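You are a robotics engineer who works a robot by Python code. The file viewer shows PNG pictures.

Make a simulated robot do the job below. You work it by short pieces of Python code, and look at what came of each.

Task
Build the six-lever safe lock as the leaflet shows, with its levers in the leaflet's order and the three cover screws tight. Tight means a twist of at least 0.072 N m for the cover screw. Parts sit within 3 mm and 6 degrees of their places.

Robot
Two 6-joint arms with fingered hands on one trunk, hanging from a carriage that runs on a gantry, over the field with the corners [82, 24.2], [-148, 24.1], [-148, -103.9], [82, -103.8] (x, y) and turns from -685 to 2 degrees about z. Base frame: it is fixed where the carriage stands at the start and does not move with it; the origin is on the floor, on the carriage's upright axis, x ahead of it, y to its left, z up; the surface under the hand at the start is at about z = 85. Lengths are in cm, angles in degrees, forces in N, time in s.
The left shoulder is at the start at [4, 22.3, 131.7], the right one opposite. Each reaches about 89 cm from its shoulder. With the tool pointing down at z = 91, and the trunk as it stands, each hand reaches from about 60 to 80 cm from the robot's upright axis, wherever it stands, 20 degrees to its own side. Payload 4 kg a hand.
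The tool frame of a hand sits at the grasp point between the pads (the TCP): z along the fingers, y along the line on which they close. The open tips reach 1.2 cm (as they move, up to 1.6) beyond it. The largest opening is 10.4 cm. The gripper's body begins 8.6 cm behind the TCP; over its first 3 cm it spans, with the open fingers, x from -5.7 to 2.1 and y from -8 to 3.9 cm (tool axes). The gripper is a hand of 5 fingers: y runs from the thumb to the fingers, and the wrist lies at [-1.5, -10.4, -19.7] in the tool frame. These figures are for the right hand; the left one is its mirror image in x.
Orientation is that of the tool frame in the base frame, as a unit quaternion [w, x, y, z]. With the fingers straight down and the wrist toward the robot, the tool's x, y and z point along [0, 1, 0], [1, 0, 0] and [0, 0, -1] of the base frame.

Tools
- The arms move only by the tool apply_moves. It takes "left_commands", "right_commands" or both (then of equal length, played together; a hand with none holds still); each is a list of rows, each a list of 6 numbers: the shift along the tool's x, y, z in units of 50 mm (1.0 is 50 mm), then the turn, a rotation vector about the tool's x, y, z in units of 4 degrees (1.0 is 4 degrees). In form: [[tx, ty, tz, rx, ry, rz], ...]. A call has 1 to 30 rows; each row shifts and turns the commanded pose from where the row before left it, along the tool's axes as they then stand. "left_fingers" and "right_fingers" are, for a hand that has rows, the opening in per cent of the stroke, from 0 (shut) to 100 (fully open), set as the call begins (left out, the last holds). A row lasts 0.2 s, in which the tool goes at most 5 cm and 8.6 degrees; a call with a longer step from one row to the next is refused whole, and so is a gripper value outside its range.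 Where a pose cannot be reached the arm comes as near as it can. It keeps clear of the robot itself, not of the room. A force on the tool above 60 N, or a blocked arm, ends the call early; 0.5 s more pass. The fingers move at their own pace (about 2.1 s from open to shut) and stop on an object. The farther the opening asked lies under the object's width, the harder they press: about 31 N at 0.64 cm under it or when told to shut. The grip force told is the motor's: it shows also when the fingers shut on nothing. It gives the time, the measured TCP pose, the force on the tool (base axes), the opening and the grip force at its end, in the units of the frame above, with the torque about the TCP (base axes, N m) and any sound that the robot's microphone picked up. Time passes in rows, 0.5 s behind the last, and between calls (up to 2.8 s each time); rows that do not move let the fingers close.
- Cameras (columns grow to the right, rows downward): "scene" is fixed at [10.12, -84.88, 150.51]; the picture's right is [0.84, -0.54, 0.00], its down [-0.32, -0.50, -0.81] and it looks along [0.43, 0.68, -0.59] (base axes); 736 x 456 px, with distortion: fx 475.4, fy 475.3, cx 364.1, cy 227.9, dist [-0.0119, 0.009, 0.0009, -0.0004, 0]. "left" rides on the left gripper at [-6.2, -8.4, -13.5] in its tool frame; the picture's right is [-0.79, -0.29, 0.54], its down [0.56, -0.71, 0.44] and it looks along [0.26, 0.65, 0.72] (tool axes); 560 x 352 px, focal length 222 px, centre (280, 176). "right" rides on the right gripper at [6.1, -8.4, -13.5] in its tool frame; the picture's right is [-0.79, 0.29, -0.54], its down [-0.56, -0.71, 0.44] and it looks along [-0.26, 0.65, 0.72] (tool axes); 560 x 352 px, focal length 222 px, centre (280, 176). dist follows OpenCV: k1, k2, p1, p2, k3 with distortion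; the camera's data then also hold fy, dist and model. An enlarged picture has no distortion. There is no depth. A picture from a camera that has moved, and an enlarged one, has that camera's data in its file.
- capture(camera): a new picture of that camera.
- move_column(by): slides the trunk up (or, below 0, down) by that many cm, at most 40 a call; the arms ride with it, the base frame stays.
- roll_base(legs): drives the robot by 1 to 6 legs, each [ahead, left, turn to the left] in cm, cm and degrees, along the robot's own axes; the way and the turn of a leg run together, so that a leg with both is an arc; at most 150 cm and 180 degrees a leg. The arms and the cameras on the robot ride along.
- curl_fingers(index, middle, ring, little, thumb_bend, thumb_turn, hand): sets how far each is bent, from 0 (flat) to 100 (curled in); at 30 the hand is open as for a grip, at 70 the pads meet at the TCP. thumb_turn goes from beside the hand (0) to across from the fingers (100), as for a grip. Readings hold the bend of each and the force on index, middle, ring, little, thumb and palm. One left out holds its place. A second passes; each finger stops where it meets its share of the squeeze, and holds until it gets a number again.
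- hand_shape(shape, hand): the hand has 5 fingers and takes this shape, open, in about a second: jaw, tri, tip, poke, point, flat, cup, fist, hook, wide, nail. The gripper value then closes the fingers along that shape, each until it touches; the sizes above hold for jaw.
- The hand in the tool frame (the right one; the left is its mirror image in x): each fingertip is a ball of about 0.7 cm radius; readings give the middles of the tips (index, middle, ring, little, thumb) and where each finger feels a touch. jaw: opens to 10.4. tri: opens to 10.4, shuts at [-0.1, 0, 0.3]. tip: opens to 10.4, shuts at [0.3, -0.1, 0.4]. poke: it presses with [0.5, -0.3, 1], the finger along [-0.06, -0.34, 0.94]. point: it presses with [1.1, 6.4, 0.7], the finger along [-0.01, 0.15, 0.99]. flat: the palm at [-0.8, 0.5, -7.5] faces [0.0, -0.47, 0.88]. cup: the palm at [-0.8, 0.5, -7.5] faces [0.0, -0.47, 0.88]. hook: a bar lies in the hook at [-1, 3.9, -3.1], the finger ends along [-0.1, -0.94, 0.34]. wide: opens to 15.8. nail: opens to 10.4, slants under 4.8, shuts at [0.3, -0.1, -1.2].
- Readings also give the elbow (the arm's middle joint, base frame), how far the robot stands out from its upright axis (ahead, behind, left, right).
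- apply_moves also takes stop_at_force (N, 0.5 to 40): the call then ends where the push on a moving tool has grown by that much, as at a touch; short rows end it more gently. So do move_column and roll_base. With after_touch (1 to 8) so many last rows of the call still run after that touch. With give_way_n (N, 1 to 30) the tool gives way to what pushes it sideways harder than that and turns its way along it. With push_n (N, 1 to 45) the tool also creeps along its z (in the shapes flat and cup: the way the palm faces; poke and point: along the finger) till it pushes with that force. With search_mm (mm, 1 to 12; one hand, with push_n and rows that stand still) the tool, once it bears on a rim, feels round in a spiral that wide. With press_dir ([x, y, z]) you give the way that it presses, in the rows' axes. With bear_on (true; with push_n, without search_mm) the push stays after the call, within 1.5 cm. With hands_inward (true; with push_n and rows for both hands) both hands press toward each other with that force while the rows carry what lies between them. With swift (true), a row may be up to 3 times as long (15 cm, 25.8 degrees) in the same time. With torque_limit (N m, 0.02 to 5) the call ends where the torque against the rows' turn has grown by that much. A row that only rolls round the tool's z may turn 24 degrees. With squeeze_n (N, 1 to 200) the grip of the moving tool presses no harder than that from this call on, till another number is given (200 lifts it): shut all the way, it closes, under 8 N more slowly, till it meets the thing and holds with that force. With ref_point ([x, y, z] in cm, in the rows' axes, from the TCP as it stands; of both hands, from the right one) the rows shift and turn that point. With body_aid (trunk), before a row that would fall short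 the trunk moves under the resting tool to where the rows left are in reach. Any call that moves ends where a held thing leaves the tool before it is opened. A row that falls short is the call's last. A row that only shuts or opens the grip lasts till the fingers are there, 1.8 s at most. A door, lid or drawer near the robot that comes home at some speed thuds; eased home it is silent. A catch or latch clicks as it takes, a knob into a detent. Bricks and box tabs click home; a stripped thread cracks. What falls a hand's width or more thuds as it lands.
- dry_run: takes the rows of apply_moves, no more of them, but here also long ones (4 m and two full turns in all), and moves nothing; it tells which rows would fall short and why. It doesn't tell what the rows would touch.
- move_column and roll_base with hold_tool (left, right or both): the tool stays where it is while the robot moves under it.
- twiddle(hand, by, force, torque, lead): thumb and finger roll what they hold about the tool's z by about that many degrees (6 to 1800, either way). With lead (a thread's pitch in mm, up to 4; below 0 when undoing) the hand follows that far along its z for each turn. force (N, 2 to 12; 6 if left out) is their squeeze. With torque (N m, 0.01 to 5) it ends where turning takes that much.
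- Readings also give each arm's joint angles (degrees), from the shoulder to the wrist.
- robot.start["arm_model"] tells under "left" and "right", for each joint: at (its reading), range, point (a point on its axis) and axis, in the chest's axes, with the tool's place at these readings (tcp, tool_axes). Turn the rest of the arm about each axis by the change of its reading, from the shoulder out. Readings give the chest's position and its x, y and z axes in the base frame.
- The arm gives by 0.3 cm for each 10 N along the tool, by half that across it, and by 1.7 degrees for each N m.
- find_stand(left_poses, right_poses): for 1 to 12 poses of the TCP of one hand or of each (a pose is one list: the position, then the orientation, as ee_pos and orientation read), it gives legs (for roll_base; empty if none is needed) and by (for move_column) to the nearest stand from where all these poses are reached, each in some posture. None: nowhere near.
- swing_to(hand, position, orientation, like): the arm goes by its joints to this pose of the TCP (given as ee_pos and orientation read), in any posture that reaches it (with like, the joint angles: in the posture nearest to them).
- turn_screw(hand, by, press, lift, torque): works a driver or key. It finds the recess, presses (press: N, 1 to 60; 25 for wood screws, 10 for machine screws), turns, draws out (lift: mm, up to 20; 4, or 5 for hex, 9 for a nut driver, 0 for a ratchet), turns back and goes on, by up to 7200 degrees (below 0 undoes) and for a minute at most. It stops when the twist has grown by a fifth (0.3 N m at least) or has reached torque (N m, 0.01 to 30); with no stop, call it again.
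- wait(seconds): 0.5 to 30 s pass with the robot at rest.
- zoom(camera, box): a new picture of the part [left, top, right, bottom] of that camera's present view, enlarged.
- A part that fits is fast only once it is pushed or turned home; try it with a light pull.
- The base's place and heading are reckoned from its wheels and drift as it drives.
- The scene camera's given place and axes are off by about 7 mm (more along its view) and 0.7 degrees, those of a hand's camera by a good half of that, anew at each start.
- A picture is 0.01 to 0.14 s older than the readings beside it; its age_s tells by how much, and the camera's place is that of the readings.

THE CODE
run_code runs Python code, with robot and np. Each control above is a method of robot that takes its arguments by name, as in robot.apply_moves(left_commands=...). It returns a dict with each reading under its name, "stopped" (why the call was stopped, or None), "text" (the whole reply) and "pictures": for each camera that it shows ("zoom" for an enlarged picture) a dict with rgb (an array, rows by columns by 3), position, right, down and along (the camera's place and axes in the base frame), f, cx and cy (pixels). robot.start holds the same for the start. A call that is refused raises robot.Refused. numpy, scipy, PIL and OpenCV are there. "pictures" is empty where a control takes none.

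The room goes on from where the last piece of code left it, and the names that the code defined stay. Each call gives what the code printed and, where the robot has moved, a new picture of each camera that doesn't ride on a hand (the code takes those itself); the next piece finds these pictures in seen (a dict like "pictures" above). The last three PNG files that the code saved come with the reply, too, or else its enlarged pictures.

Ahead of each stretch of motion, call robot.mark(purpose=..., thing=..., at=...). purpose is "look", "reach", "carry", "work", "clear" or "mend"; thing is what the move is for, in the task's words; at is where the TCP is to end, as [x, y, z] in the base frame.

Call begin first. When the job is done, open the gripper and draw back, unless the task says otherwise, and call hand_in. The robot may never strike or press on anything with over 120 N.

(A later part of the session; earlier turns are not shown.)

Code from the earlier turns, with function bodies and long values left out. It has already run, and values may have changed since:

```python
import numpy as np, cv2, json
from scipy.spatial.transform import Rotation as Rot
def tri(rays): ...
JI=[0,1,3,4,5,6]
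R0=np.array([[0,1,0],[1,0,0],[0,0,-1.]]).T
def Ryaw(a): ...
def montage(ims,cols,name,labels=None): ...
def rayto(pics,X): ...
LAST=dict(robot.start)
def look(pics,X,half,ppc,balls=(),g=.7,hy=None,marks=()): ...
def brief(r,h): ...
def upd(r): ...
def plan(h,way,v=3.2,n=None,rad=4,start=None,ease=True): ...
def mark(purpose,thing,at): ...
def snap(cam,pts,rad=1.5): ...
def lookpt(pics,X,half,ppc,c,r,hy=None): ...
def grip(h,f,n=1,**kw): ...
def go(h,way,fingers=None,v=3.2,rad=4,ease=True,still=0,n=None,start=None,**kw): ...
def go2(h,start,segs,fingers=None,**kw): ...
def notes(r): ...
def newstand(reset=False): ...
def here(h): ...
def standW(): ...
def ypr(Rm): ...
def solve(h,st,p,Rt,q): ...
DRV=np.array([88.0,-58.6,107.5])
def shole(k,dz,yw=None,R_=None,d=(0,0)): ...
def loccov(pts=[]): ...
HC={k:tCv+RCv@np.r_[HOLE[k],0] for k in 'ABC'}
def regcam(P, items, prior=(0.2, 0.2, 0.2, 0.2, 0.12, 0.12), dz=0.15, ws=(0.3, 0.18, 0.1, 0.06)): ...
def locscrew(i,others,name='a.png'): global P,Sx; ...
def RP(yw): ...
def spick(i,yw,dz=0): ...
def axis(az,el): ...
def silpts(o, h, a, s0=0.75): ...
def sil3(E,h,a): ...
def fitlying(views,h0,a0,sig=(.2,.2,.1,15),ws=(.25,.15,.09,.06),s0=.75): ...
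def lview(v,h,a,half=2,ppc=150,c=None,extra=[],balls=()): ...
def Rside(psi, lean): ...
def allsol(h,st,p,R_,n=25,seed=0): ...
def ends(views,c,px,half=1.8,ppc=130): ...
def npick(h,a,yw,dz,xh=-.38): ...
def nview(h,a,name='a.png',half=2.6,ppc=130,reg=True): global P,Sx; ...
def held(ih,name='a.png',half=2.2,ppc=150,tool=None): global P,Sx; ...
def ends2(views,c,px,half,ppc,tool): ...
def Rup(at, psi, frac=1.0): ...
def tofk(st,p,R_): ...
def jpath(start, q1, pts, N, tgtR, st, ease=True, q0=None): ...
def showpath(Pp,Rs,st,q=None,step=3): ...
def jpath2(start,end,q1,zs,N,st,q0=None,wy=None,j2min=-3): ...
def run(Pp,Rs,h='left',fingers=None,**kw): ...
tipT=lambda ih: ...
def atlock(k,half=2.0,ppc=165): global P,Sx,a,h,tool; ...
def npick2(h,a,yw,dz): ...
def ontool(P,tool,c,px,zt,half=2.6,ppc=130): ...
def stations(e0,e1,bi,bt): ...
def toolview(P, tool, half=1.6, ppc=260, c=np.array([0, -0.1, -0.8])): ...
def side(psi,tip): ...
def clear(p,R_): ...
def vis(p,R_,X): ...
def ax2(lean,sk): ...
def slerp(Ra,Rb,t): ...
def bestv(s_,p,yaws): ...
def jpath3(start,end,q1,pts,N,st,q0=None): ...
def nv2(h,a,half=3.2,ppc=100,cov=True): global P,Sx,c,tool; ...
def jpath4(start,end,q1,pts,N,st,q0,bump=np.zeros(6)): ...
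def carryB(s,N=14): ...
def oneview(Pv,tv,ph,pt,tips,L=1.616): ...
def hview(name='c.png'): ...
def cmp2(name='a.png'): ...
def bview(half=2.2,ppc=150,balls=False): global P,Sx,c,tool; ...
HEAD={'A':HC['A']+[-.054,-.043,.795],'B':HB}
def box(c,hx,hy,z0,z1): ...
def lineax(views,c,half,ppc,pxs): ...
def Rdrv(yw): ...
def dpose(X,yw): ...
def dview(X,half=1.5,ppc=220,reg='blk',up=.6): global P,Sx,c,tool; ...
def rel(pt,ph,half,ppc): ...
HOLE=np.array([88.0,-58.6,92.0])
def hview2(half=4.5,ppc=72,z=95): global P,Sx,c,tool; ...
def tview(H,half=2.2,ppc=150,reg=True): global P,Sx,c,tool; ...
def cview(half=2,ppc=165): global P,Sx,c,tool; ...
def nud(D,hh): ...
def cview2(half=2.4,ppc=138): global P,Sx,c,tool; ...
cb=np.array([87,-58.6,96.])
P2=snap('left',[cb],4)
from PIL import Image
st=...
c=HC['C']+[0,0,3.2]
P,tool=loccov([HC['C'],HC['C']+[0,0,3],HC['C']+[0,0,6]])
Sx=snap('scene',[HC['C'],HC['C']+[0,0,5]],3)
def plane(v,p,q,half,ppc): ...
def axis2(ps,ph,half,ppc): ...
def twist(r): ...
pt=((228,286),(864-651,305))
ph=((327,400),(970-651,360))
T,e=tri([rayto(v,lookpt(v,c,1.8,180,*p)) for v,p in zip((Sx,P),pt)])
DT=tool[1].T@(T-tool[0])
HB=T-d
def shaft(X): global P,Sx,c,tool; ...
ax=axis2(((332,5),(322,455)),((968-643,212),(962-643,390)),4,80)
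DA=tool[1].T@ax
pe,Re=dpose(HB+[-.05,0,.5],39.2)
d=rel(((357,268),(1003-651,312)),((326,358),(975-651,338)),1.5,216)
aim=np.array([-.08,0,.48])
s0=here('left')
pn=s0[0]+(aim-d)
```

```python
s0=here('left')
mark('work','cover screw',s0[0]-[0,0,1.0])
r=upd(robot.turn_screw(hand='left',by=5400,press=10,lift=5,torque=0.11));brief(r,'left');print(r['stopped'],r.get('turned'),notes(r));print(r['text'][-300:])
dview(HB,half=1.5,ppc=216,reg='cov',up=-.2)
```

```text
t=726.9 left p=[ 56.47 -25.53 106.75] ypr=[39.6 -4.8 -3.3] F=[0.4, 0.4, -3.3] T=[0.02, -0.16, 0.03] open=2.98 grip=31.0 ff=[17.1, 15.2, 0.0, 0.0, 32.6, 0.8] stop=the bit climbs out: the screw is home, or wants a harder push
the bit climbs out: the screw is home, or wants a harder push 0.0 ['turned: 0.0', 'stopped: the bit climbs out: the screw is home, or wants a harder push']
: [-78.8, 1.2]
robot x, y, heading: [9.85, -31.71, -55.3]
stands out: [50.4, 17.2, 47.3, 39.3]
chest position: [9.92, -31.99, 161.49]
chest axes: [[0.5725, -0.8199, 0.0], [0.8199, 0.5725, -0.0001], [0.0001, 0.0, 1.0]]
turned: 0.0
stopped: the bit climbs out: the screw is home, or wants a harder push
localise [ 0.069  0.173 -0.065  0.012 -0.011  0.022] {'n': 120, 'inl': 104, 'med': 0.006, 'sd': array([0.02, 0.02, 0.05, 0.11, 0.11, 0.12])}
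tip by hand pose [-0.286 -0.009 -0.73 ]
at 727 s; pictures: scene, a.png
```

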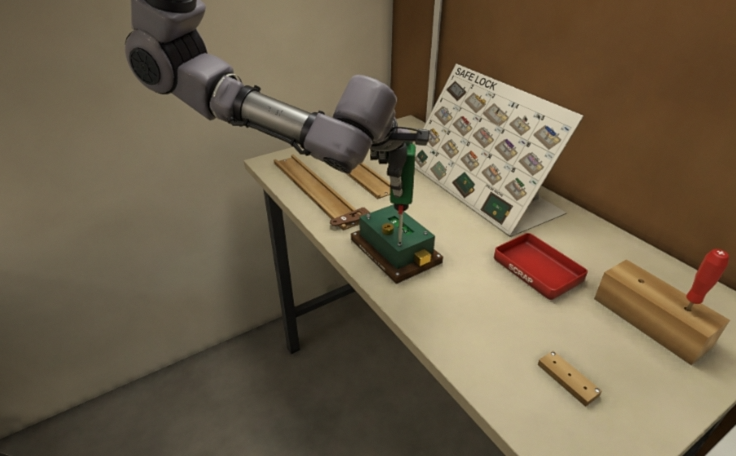

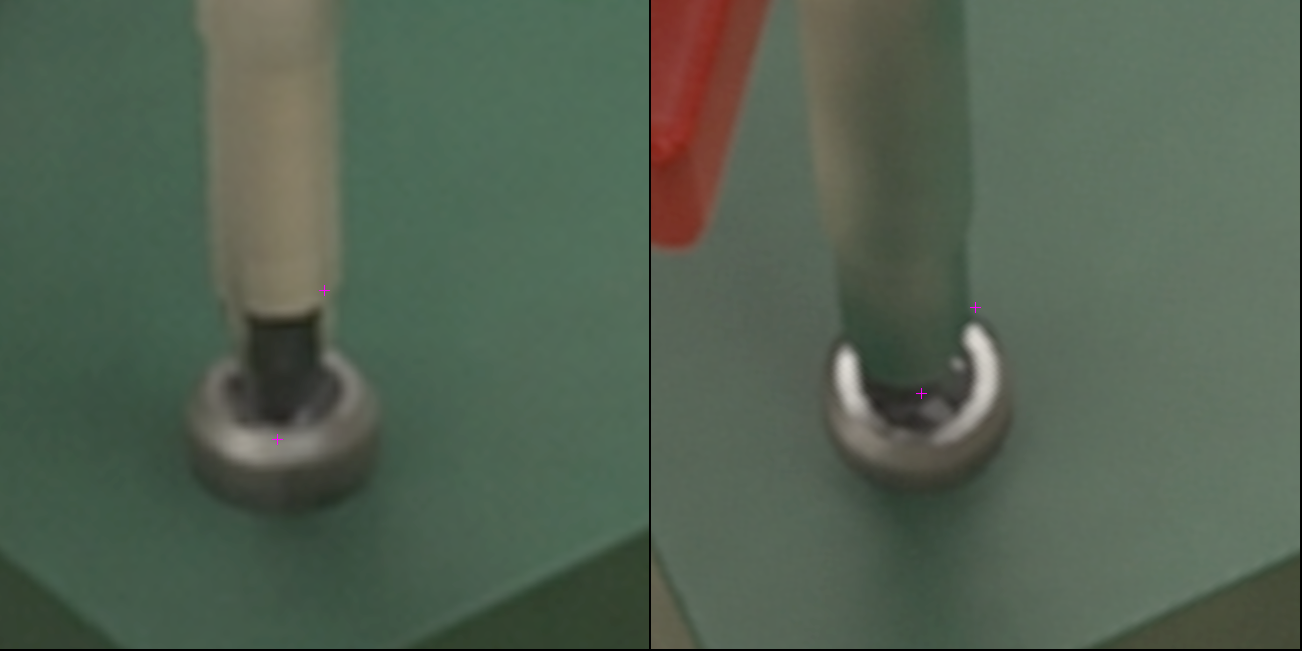

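```python
DA=np.array([.028,-.033,1.]);DA/=np.linalg.norm(DA)
DTb=tool[1].T@(HC['B']+[-.02,0,.15]-tool[0]);print(DTb)
rv=np.degrees(tool[1].T@np.cross(tool[1]@DA,[0,0,-1.]));print(rv)
rows=[[0,0,0,*map(float,rv/4/4)]]*4+[[0.]*6]*4
mark('work','cover screw',HC['B']+[0,0,14.9])
r=upd(robot.apply_moves(left_commands=rows,ref_point=DTb.tolist(),push_n=6,press_dir=DA.tolist()));brief(r,'left');tw=twist(r);print(tw,notes(r))
DT=DTb.copy()
if tw[0]<-.1:
    s0=here('left');pe,Re=dpose(HEAD['A']+[0,.1,1.1],48)
    mark('carry','electric driver',pe)
    way=[(s0[0]+[0,0,3.4],s0[1],40),(pe+[0,0,1.6],Re,48),(pe,Re,48)]
    r=go('left',way,v=2.2,rad=1.2);print(r['stopped'],r['left_joint angles'])
    dview(HEAD['A'],half=1.8,ppc=180,reg='cov',up=.5)
```

```text
[ 0.255 -0.6   14.795]
[ 2.986  1.598 -0.031]
t=728.7 left p=[ 57.23 -25.28 106.61] ypr=[39.8 -1.9 -1.5] F=[-0.5, -0.7, 2.7] T=[-0.01, -0.07, 0.18] open=2.99 grip=30.8 ff=[18.4, 14.3, 0.1, 0.0, 33.8, 1.3] stop=None
(-0.18069434924687294, array([-0.5, -0.7,  2.7]), array([-0.01, -0.07,  0.18])) []
t=731.4 left p=[ 57.17 -13.81 108.52] ypr=[47.6 -1.9 -1.6] F=[0.0, -0.1, -1.9] T=[0.01, 0.0, 0.0] open=2.93 grip=30.8 ff=[16.3, 14.0, 0.0, 0.1, 30.9, 0.3] stop=None

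None [-48.7, 28.3, 0.0, 118.1, -15.0, -86.4, 125.6]
localise [ 0.056  0.204  0.088  0.067 -0.041  0.061] {'n': 231, 'inl': 185, 'med': 0.015, 'sd': array([0.01, 0.01, 0.03, 0.08, 0.11, 0.11])}
tip by hand pose [-0.015 -0.076  1.072]
at 731 s; pictures: scene, a.png
```

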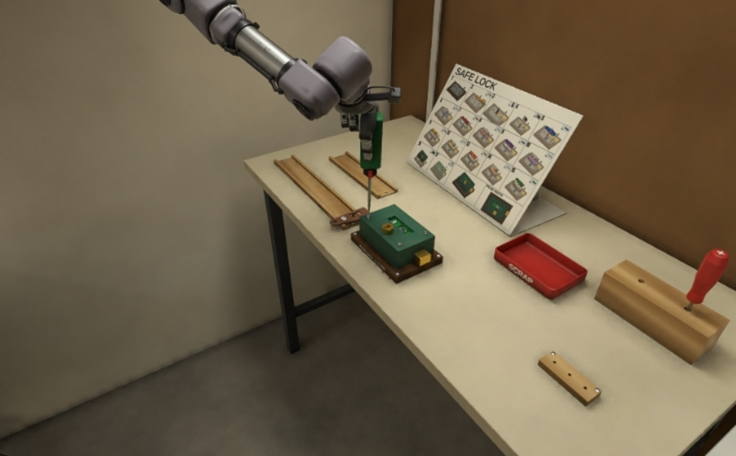

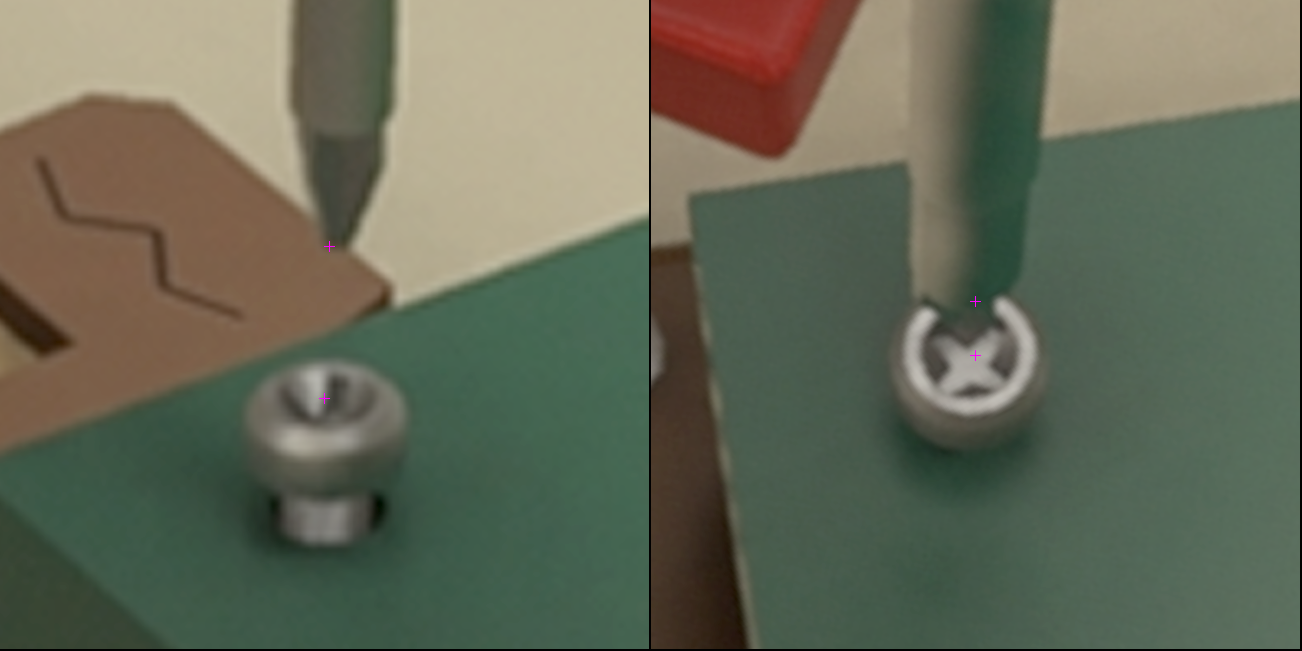

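```python
d=rel(((334,250),(969-651,310)),((327,394),(969-651,351)),1.8,180)
aim=np.array([0,0,.5])
s0=here('left');pn=s0[0]+(aim-d);print(aim-d)
mark('reach','cover screw',pn)
r=go2('left',s0,[(pn,s0[1],2)],stop_at_force=3)
dview(HEAD['A'],half=1.5,ppc=216,reg='cov',up=.2)
```

```text
tip-head [-0.029 -0.132  1.048] [0.02 0.03] head [ 57.101 -14.16   92.869]
[ 0.029  0.132 -0.548]
t=732.3 left p=[ 57.09 -13.78 107.91] ypr=[47.6 -1.9 -1.6] F=[-0.4, 0.7, -2.8] T=[0.01, 0.02, -0.03] open=2.93 grip=31.3 ff=[16.3, 14.1, 0.0, 0.0, 30.9, 0.4] stop=None
localise [ 0.043  0.101  0.031  0.072 -0.038  0.059] {'n': 231, 'inl': 185, 'med': 0.017, 'sd': array([0.01, 0.01, 0.03, 0.08, 0.11, 0.11])}
tip by hand pose [ 0.009 -0.012  0.484]
at 732 s; pictures: scene, a.png
```

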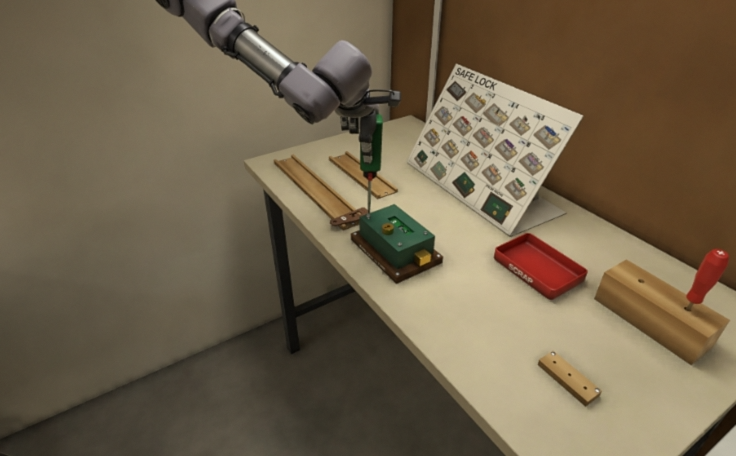

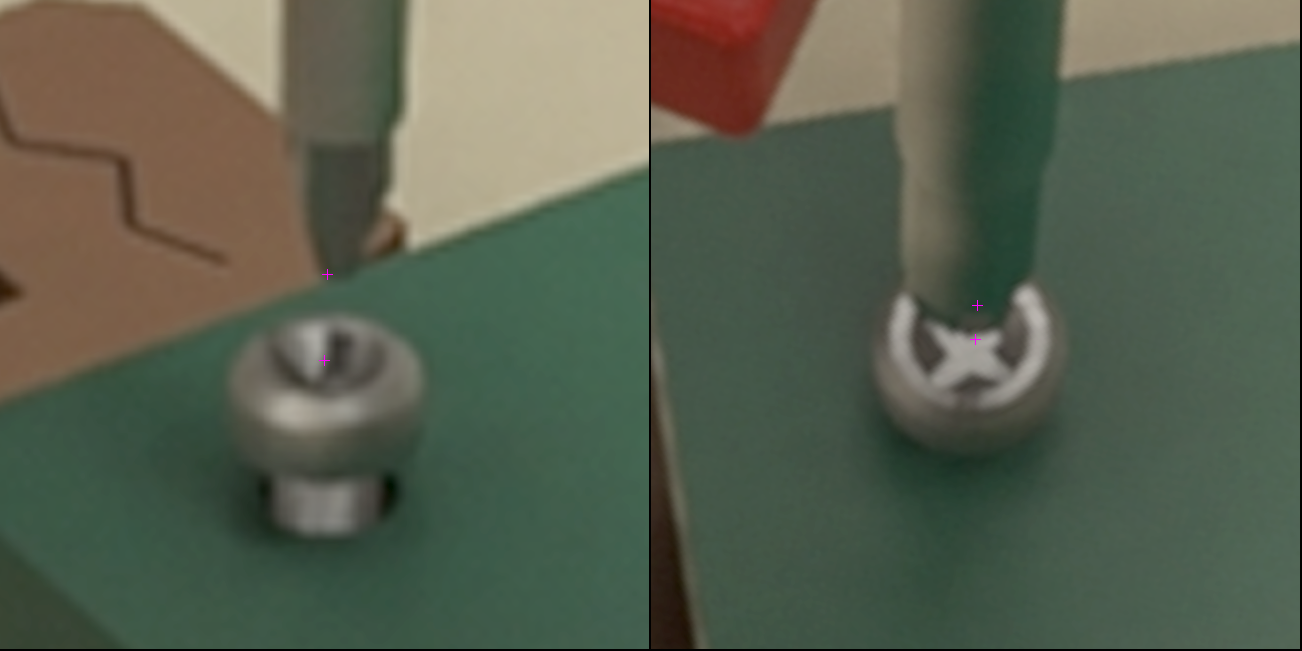

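```python
s0=here('left')
mark('work','cover screw',s0[0]-[0,0,1.0])
r=upd(robot.turn_screw(hand='left',by=5400,press=10,lift=5,torque=0.11));brief(r,'left');print(r['stopped'],notes(r))
dview(HEAD['A'],half=1.5,ppc=216,reg='cov',up=-.2)
```

```text
t=758.6 left p=[ 56.43 -14.2  106.73] ypr=[48.2 -5.6 -3.4] F=[0.3, 0.1, -6.4] T=[0.01, -0.05, 0.05] open=2.93 grip=31.6 ff=[17.1, 14.5, 0.1, 0.0, 31.8, 0.7] stop=the bit climbs out: the screw is home, or wants a harder push
the bit climbs out: the screw is home, or wants a harder push ['turned: 0.0', 'stopped: the bit climbs out: the screw is home, or wants a harder push']
localise [-0.075  0.024 -0.175  0.076 -0.032  0.043] {'n': 228, 'inl': 200, 'med': 0.013, 'sd': array([0.01, 0.01, 0.03, 0.08, 0.11, 0.11])}
tip by hand pose [ 0.268 -0.03  -0.752]
at 759 s; pictures: scene, a.png
```

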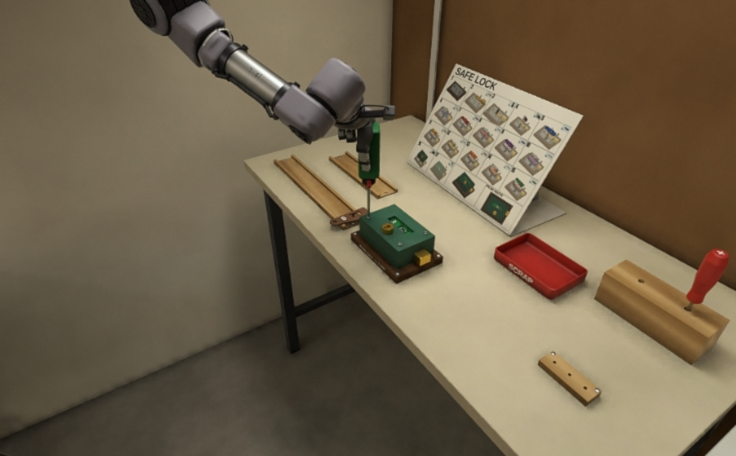

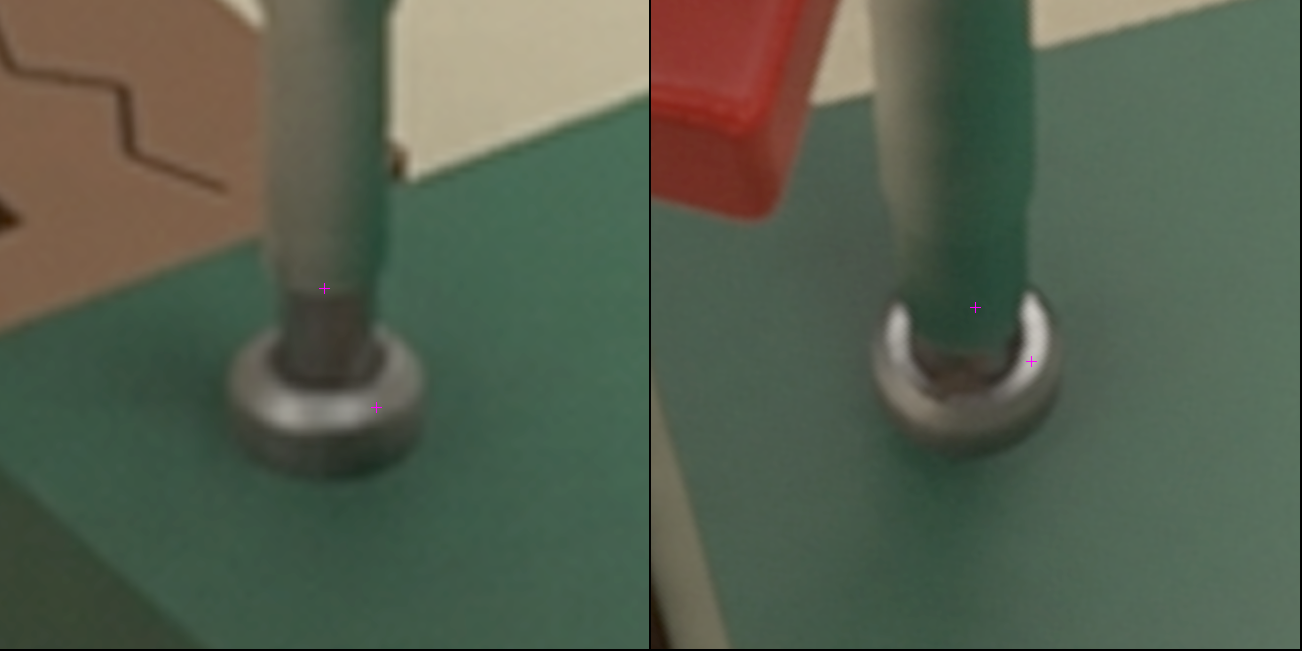

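```python
DA=np.array([.036,-.036,1.]);DA/=np.linalg.norm(DA)
DTb=tool[1].T@(HC['A']+[-.03,-.02,.13]-tool[0]);print(DTb)
rv=np.degrees(tool[1].T@np.cross(tool[1]@DA,[0,0,-1.]));print(rv)
rows=[[0,0,0,*map(float,rv/4/4)]]*4+[[0.]*6]*5
mark('work','cover screw',HC['A']+[0,0,14.9])
r=upd(robot.apply_moves(left_commands=rows,ref_point=DTb.tolist(),push_n=6,press_dir=DA.tolist()));brief(r,'left');tw=twist(r);print(tw,notes(r))
DT=DTb.copy()
if tw[0]<-.1:
    s0=here('left');pe,Re=dpose(HOLE+[.1,0,6.3],0)
    mark('carry','electric driver',pe)
    way=[(s0[0]+[0,0,4.5],s0[1],48),((63,-27,112.3),Rdrv(38),38),((70,-39,112.8),Rdrv(25),25),(pe,Re,0)]
    rows,Q=plan('left',way,3.0,None,2.5,None,True);Rs=[Rot.from_euler('ZYX',q[3:]*2,degrees=True).as_matrix()@R0 for q in Q]
    q=showpath(Q[:,:3],Rs,st,step=4)
    r=go('left',way,v=3.0,rad=2.5);print(r['stopped'],r['left_joint angles'])
    hview2(z=96.5,half=5,ppc=65)
```

```text
[ 0.466 -0.714 14.685]
[ 3.512  1.302 -0.08 ]
t=760.7 left p=[ 57.32 -13.84 106.72] ypr=[48.1 -1.9 -2.1] F=[0.3, -0.2, 2.6] T=[-0.03, -0.02, 0.16] open=2.93 grip=31.1 ff=[17.2, 14.6, 0.1, 0.0, 31.7, 1.7] stop=None
(-0.15954414054924226, array([ 0.3, -0.2,  2.6]), array([-0.03, -0.02,  0.16])) []
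max step 2.7646911285923 2.5975615083156733
0 [ 57.3 -13.8 106.7] [-47.  27. 114. -16. -83. 125.] 19 low [ 48.3 -15.  109.3] wrist [ 48. -21. 126.] cam [ 56. -24. 120.]
4 [ 59.4 -18.7 111.5] [-42.  29. 122. -14. -93. 118.] 22 low [ 50.3 -19.2 114.1] wrist [ 50. -25. 131.] cam [ 57. -29. 125.]
8 [ 64.  -28.7 112.4] [-21.  19. 114. -22. -95.  97.] 20 low [ 54.9 -28.  114.9] wrist [ 54. -33. 132.] cam [ 60. -39. 126.]
12 [ 69.6 -38.2 112.8] [ -4.  14. 101. -25. -89.  82.] 24 low [ 60.8 -35.9 115.3] wrist [ 59. -41. 132.] cam [ 64. -47. 126.]
16 [ 77.  -46.4 112.9] [ 12.  13.  82. -23. -78.  72.] 24 low [ 68.7 -42.6 115.4] wrist [ 66. -47. 132.] cam [ 70. -54. 126.]
20 [ 84.5 -54.5 113. ] [ 31.  13.  54. -22. -62.  63.] 28 low [ 77.1 -49.2 115.5] wrist [ 73. -53. 132.] cam [ 76. -61. 126.]
23 [ 88.3 -58.5 113. ] [ 46.  12.  27. -25. -48.  62.] 25 low [ 81.4 -52.6 115.6] wrist [ 77. -56. 132.] cam [ 79. -64. 126.]
t=765.9 left p=[ 88.21 -58.39 112.48] ypr=[ 0.  -2.2 -1.9] F=[0.0, 0.1, -3.2] T=[0.0, -0.02, -0.04] open=2.93 grip=30.8 ff=[16.8, 13.0, 0.0, 0.0, 30.1, 0.2] stop=None

None [46.1, 12.2, 0.0, 26.0, -25.9, -47.1, 62.5]
tip [0.028 0.148 5.817] axis [ 0.003  0.003 -1.   ]
at 766 s; pictures: scene, a.png
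```

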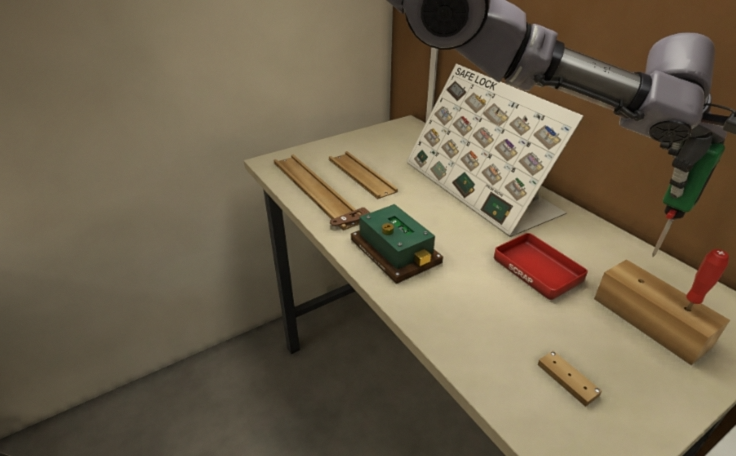

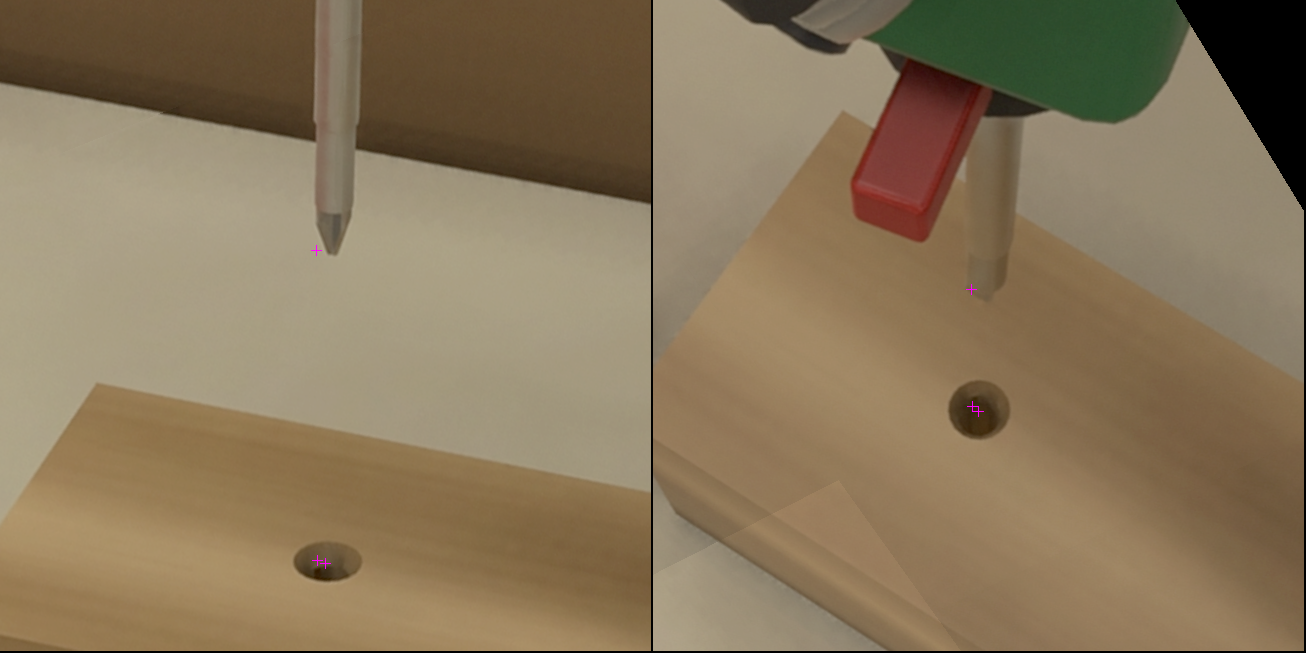

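```python
pt=((332,253),(985-653,293));ph=((328,561),(979-653,409))
d=rel(pt,ph,5,65)
T,e=tri([rayto(v,lookpt(v,c,5,65,*p)) for v,p in zip((Sx,P),pt)]);HH=T-d;DT=tool[1].T@(T-tool[0]);print(DT)
ax=axis2(((339,5),(334,210)),((995-653,125),(986-653,280)),5,65);print(ax);DA=tool[1].T@ax;print(DA)
# red bar direction: its upper edges in the hand picture, on a level plane
def onz(v,p,z,half,ppc,cc):
    o=v[0]['position'];d_=lookpt(v,cc,half,ppc,*p)-o;return o+d_*(z-o[2])/d_[2]
a=onz(P,(905-653,65),T[2]+8.3,5,65,c);b=onz(P,(853-653,185),T[2]+8.3,5,65,c);print('bar now',np.degrees(np.arctan2(*(a-b)[1::-1])))
a=onz(P2,(921-651,345),94.2,4.5,72,cb);b=onz(P2,(865-651,410),94.2,4.5,72,cb);print('bar before',np.degrees(np.arctan2(*(a-b)[1::-1])))
for yw in(0,-5,-10,-14):
    p_,R_=dpose(HH+[0,0,5.6],yw);q,m=solve('left',st,p_,R_,np.array(LAST['left_joint angles'])[JI]);print(yw,q.round(),round(m))
```

```text
tip-head [ 0.053 -0.056  5.767] [0.01 0.02] head [ 88.047 -58.613  92.008]
[ 0.25  -0.645 14.737]
[ 0.006  0.023 -1.   ]
[ 0.056 -0.033  0.998]
bar now 12.113048722429683
bar before -0.21607060332637865
0 [ 45.  13.  29. -23. -47.  61.] 27
-5 [ 43.  14.  32. -19. -46.  54.] 30
-10 [ 42.  14.  34. -14. -45.  47.] 32
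-14 [ 41.  15.  35. -10. -44.  41.] 33
at 766 s; pictures: none, as the robot has not moved
```

```python
pe,Re=dpose(HH+[0,0,4.2],-11)
mark('carry','electric driver',[pe[0],pe[1],100.25])
r=go2('left',tool,[(pe,Re,4)])
r=upd(robot.move_column(by=-3.2));brief(r,'left');newstand();st=standW()
hview2(z=93,half=3,ppc=108)
```

```text
t=767.0 left p=[ 88.49 -58.01 111.04] ypr=[-11.1  -1.6  -3.3] F=[0.9, -0.5, -3.3] T=[-0.01, -0.01, -0.01] open=2.93 grip=31.1 ff=[16.9, 13.2, 0.2, 0.0, 30.3, 0.2] stop=None
t=768.0 left p=[ 88.52 -58.   107.93] ypr=[-11.1  -1.6  -3.3] F=[0.0, -0.3, -3.4] T=[0.0, -0.03, -0.01] open=2.93 grip=31.1 ff=[16.8, 13.2, 0.0, 0.0, 30.3, 0.2] stop=None
tip [0.149 0.038 1.215] axis [-0.002 -0.004 -1.   ]
at 768 s; pictures: scene, a.png
```

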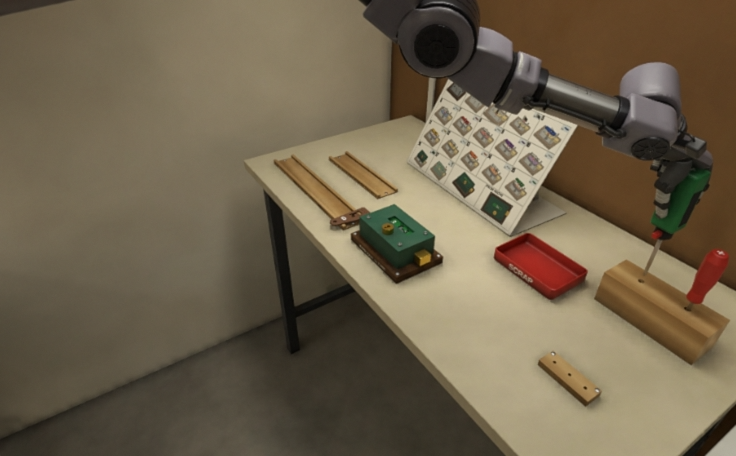

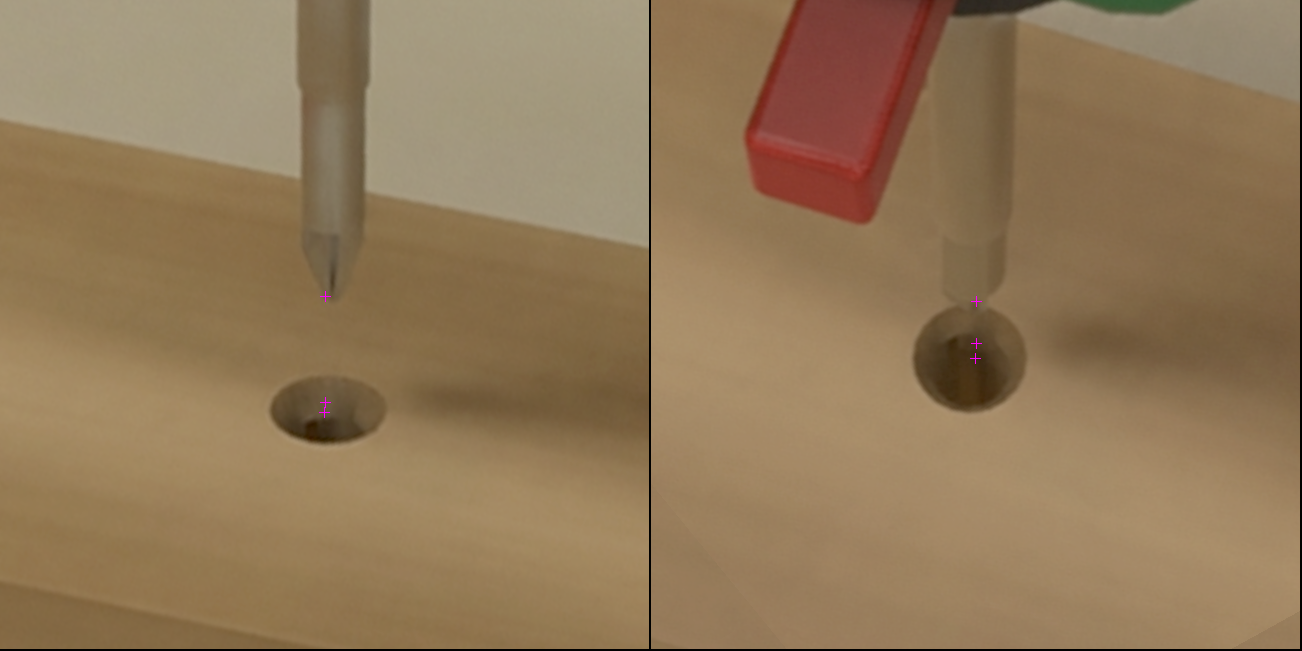

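```python
r=upd(robot.move_column(by=-7.2,stop_at_force=5));brief(r,'left');newstand();st=standW();print(st)
if r['stopped'] is None:
    s0=here('left')
    r=go2('left',s0,[(s0[0]-[0,0,.9],s0[1],5)],stop_at_force=3)
print(r['left_fingertips'],r['left_joint angles'])
hview2(z=96,half=6,ppc=54)
```

```text
t=770.6 left p=[ 88.4  -58.08 105.61] ypr=[-11.1  -1.5  -3.4] F=[0.3, -0.7, -3.3] T=[-0.03, 0.05, 0.03] open=2.93 grip=31.2 ff=[16.8, 14.4, 0.0, 0.0, 31.2, 0.2] stop=the force on the tool changed by as much as was asked; the commanded pose is now the measured one
[ 10.121 -32.037 -55.043 156.09 ]
[[-0.79, 2.41, 0.49], [1.02, 2.11, 0.32], [2.66, -0.41, -6.61], [4.32, -0.77, -7.09], [-0.45, -2.72, 0.37]] [44.0, 14.3, 0.0, 27.9, -14.9, -40.3, 46.7]
tip [ 0.039 -0.083 -1.039] axis [-0.007 -0.002 -1.   ]
at 771 s; pictures: scene, a.png
```

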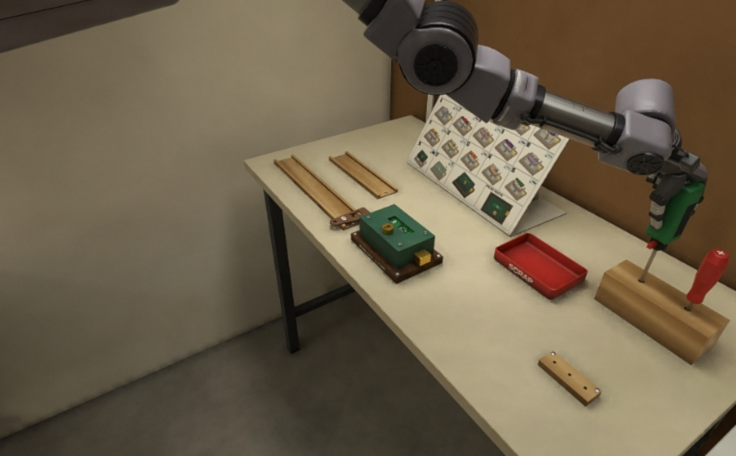

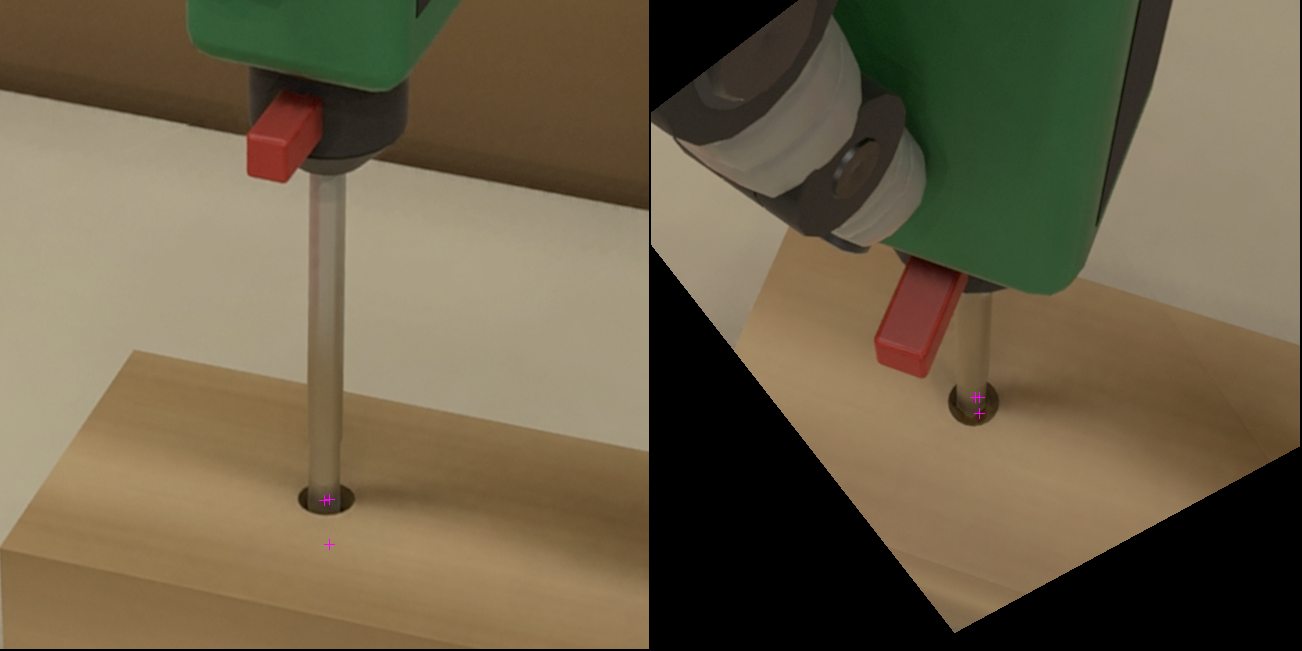

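```python
r=upd(robot.move_column(by=-4.9,stop_at_force=6));brief(r,'left');newstand();st=standW();print(st)
if r['stopped'] is None:
    s0=here('left')
    r=go2('left',s0,[(s0[0]-[0,0,.9],s0[1],5)],stop_at_force=3)
hview2(z=96,half=6,ppc=54)
```

```text
t=774.3 left p=[ 88.46 -58.23 100.75] ypr=[-11.1  -1.5  -3.3] F=[-0.6, -0.6, -3.2] T=[0.04, 0.08, -0.01] open=2.93 grip=31.1 ff=[16.7, 12.9, 0.0, 0.1, 30.6, 0.0] stop=None
[ 10.031 -31.977 -55.043 151.28 ]
t=775.8 left p=[ 88.48 -58.08 100.37] ypr=[-10.9  -1.6  -3.5] F=[-1.0, -0.2, -2.8] T=[0.01, 0.11, -0.02] open=2.89 grip=30.9 ff=[16.6, 13.3, 0.0, 0.0, 30.7, 0.1] stop=stopped in row 5 (left hand): the force on the tool changed by as much as was asked; the commanded pose now lies on the row's line, as far along as the tool got
stopped in row 5 (left hand): the force on the tool changed by as much as was asked; the commanded pose now lies on the row's line, as far along as the tool got
tip [ 0.159 -0.064 -6.327] axis [-0.004 -0.004 -1.   ]
at 776 s; pictures: scene, a.png
```

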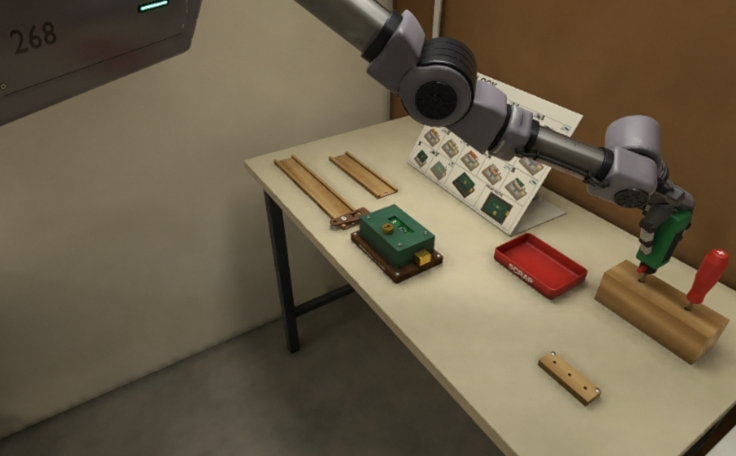

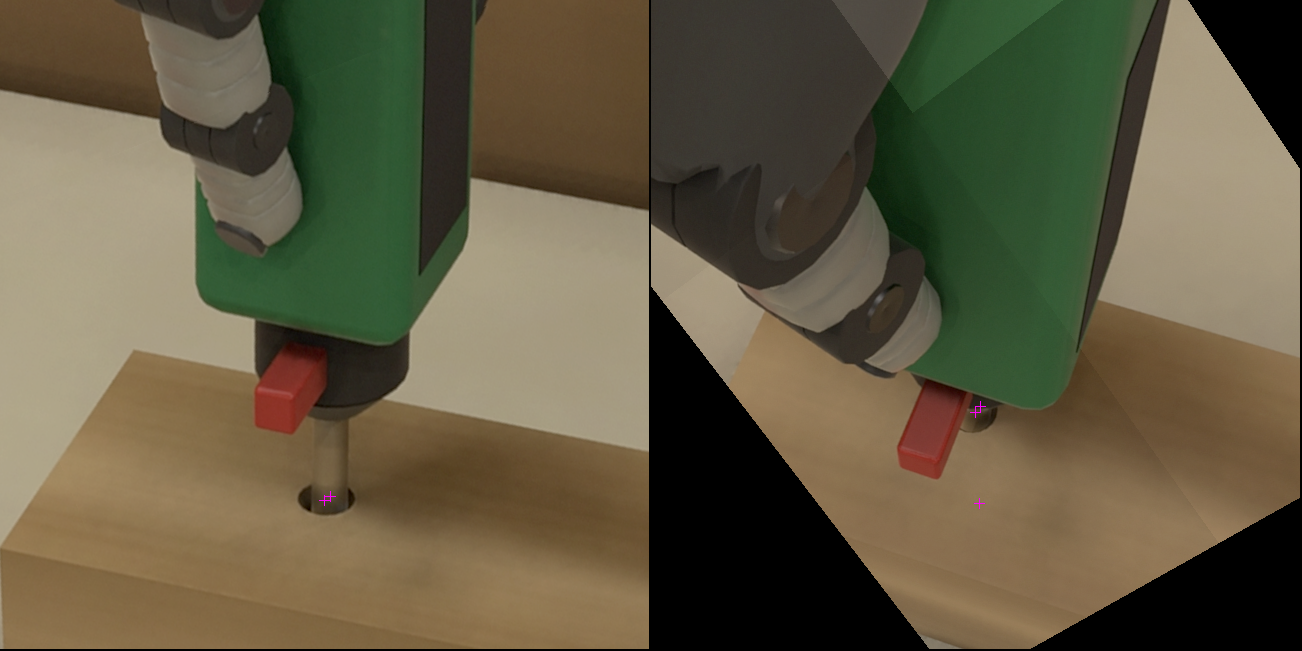

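```python
s0=here('left')
pe=np.array([78,-52,117.])
mark('clear','electric driver',pe)
r=grip('left',62,3)
s0=here('left')
way=[(s0[0]+[0,.1,12.5],s0[1],-11),(pe,Ryaw(-11),-11)]
rows,Q=plan('left',way,3.0,None,2.0,None,True);Rs=[Rot.from_euler('ZYX',q[3:]*2,degrees=True).as_matrix()@R0 for q in Q]
q=showpath(Q[:,:3],Rs,st,step=2)
if r['left_opening']>5.5:
    r=go('left',way,v=3.0,rad=2.0);print(r['stopped'])
Sx=snap('scene',[DRV-[0,0,7]],12);S3=snap('scene',[np.array([60,-20,90.])],11)
montage([look(Sx,DRV-[0,0,9],13,25),look(S3,np.array([60,-20,90.]),13,25)],2,'a.png')
```

```text
t=777.8 left p=[ 88.56 -58.15 100.31] ypr=[-10.9  -1.8  -3.4] F=[-0.3, -0.3, -1.0] T=[-0.03, -0.08, 0.03] open=6.58 grip=0.0 ff=[0.0, 0.0, 0.1, 0.0, 0.4, 0.0] stop=None
tips [[-0.93, 4.05, 0.34], [0.92, 3.91, 0.44], [2.64, -0.75, -5.42], [4.19, -0.96, -6.23], [0.02, -4.06, 0.34]]
max step 2.439410515492259 0.721928754446866
0 [ 88.6 -58.2 100.3] [ 45.  14.  24. -16. -38.  48.] 22 low [ 82.9 -51.  102.7] wrist [ 78. -53. 120.] cam [ 79. -62. 114.]
2 [ 88.6 -58.1 103.2] [ 41.  15.  37. -12. -47.  44.] 34 low [ 82.9 -51.  105.7] wrist [ 78. -53. 122.] cam [ 79. -62. 117.]
4 [ 88.6 -58.1 108.1] [ 39.  16.  50.  -9. -58.  41.] 34 low [ 83.  -50.9 110.6] wrist [ 78. -53. 127.] cam [ 79. -62. 122.]
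6 [ 87.9 -57.7 112.8] [ 38.  17.  61.  -7. -67.  39.] 35 low [ 82.3 -50.5 115.3] wrist [ 78. -53. 132.] cam [ 78. -61. 126.]
8 [ 84.  -55.4 114.6] [ 31.  17.  77.  -7. -78.  39.] 33 low [ 78.4 -48.3 117.3] wrist [ 74. -51. 134.] cam [ 74. -59. 128.]
10 [ 80.  -53.1 116.2] [ 25.  17.  90.  -7. -87.  39.] 28 low [ 74.4 -46.1 119.1] wrist [ 70. -49. 136.] cam [ 71. -57. 130.]
12 [ 78. -52. 117.] [ 22.  17.  96.  -8. -91.  39.] 24 low [ 70.9 -53.1 120. ] wrist [ 68. -49. 137.] cam [ 69. -56. 130.]
t=780.5 left p=[ 78.12 -51.92 117.08] ypr=[-11.   -0.1  -0.1] F=[0.1, -0.7, 0.2] T=[-0.04, 0.02, 0.01] open=6.57 grip=0.0 ff=[0.1, 0.1, 0.1, 0.1, 0.0, 0.1] stop=None

None
at 781 s; pictures: scene, a.png
```

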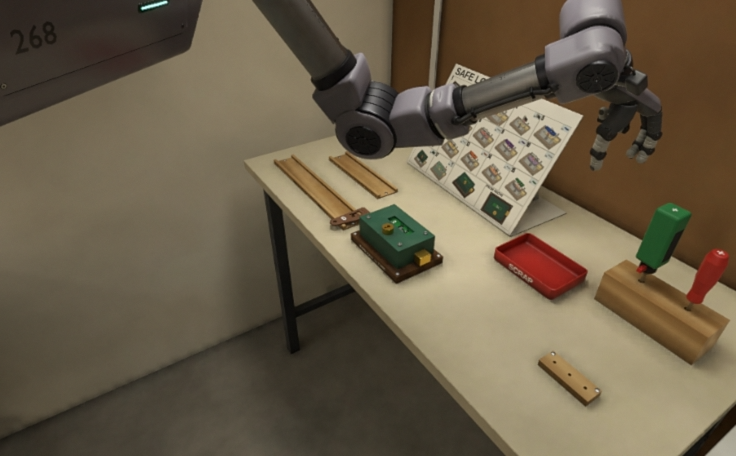

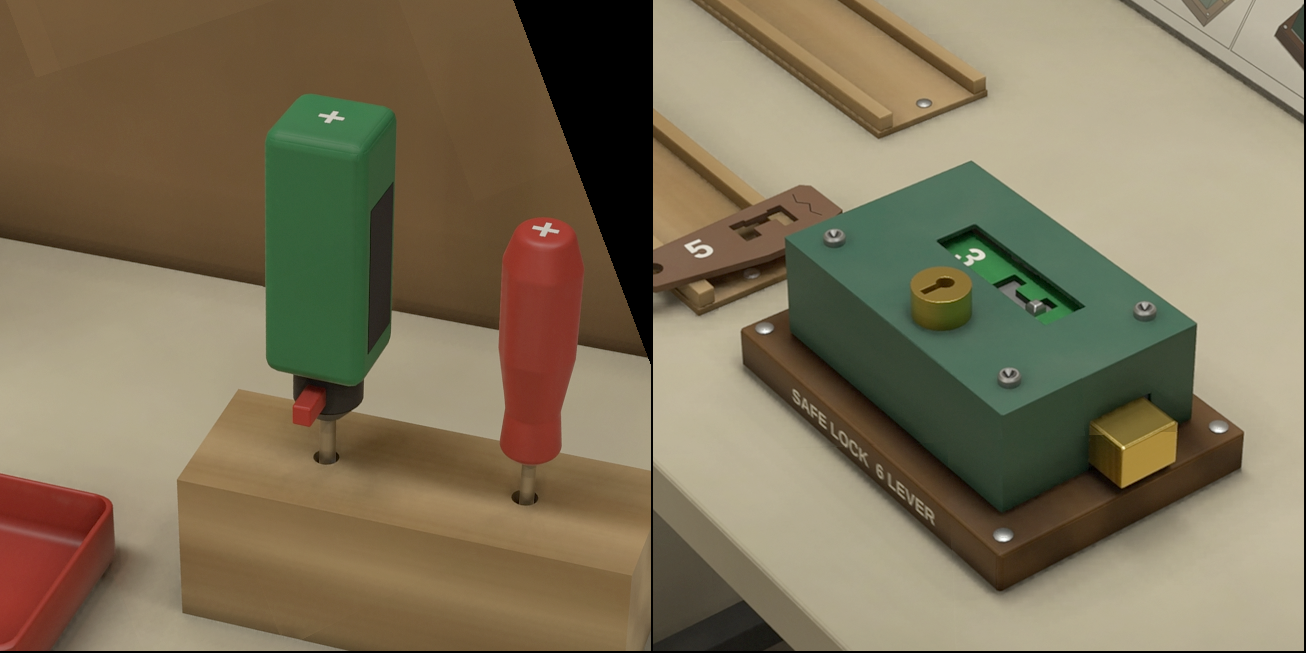

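```python
z=robot.zoom(camera='scene',box=[400,100,590,240])['pictures']['zoom']['rgb'];Image.fromarray(z).resize((z.shape[1]*3//2,z.shape[0]*3//2),Image.LANCZOS).save('a.png')
a=robot.start['pictures']['scene']['rgb'];b=robot.capture(camera='scene')['pictures']['scene']['rgb']
Image.fromarray(np.vstack([a[40:430,230:],b[40:430,230:]])).resize((759,1170),Image.LANCZOS).save('b.png')
Image.fromarray(robot.capture(camera='left')['pictures']['left']['rgb']).save('c.png')
import glob,os;print(sorted(glob.glob('*.png')))
```

```text
['L.png', 'R.png', 'a.png', 'b.png', 'c.png', 'z1.png']
at 781 s; pictures: a.png, b.png, c.png
```

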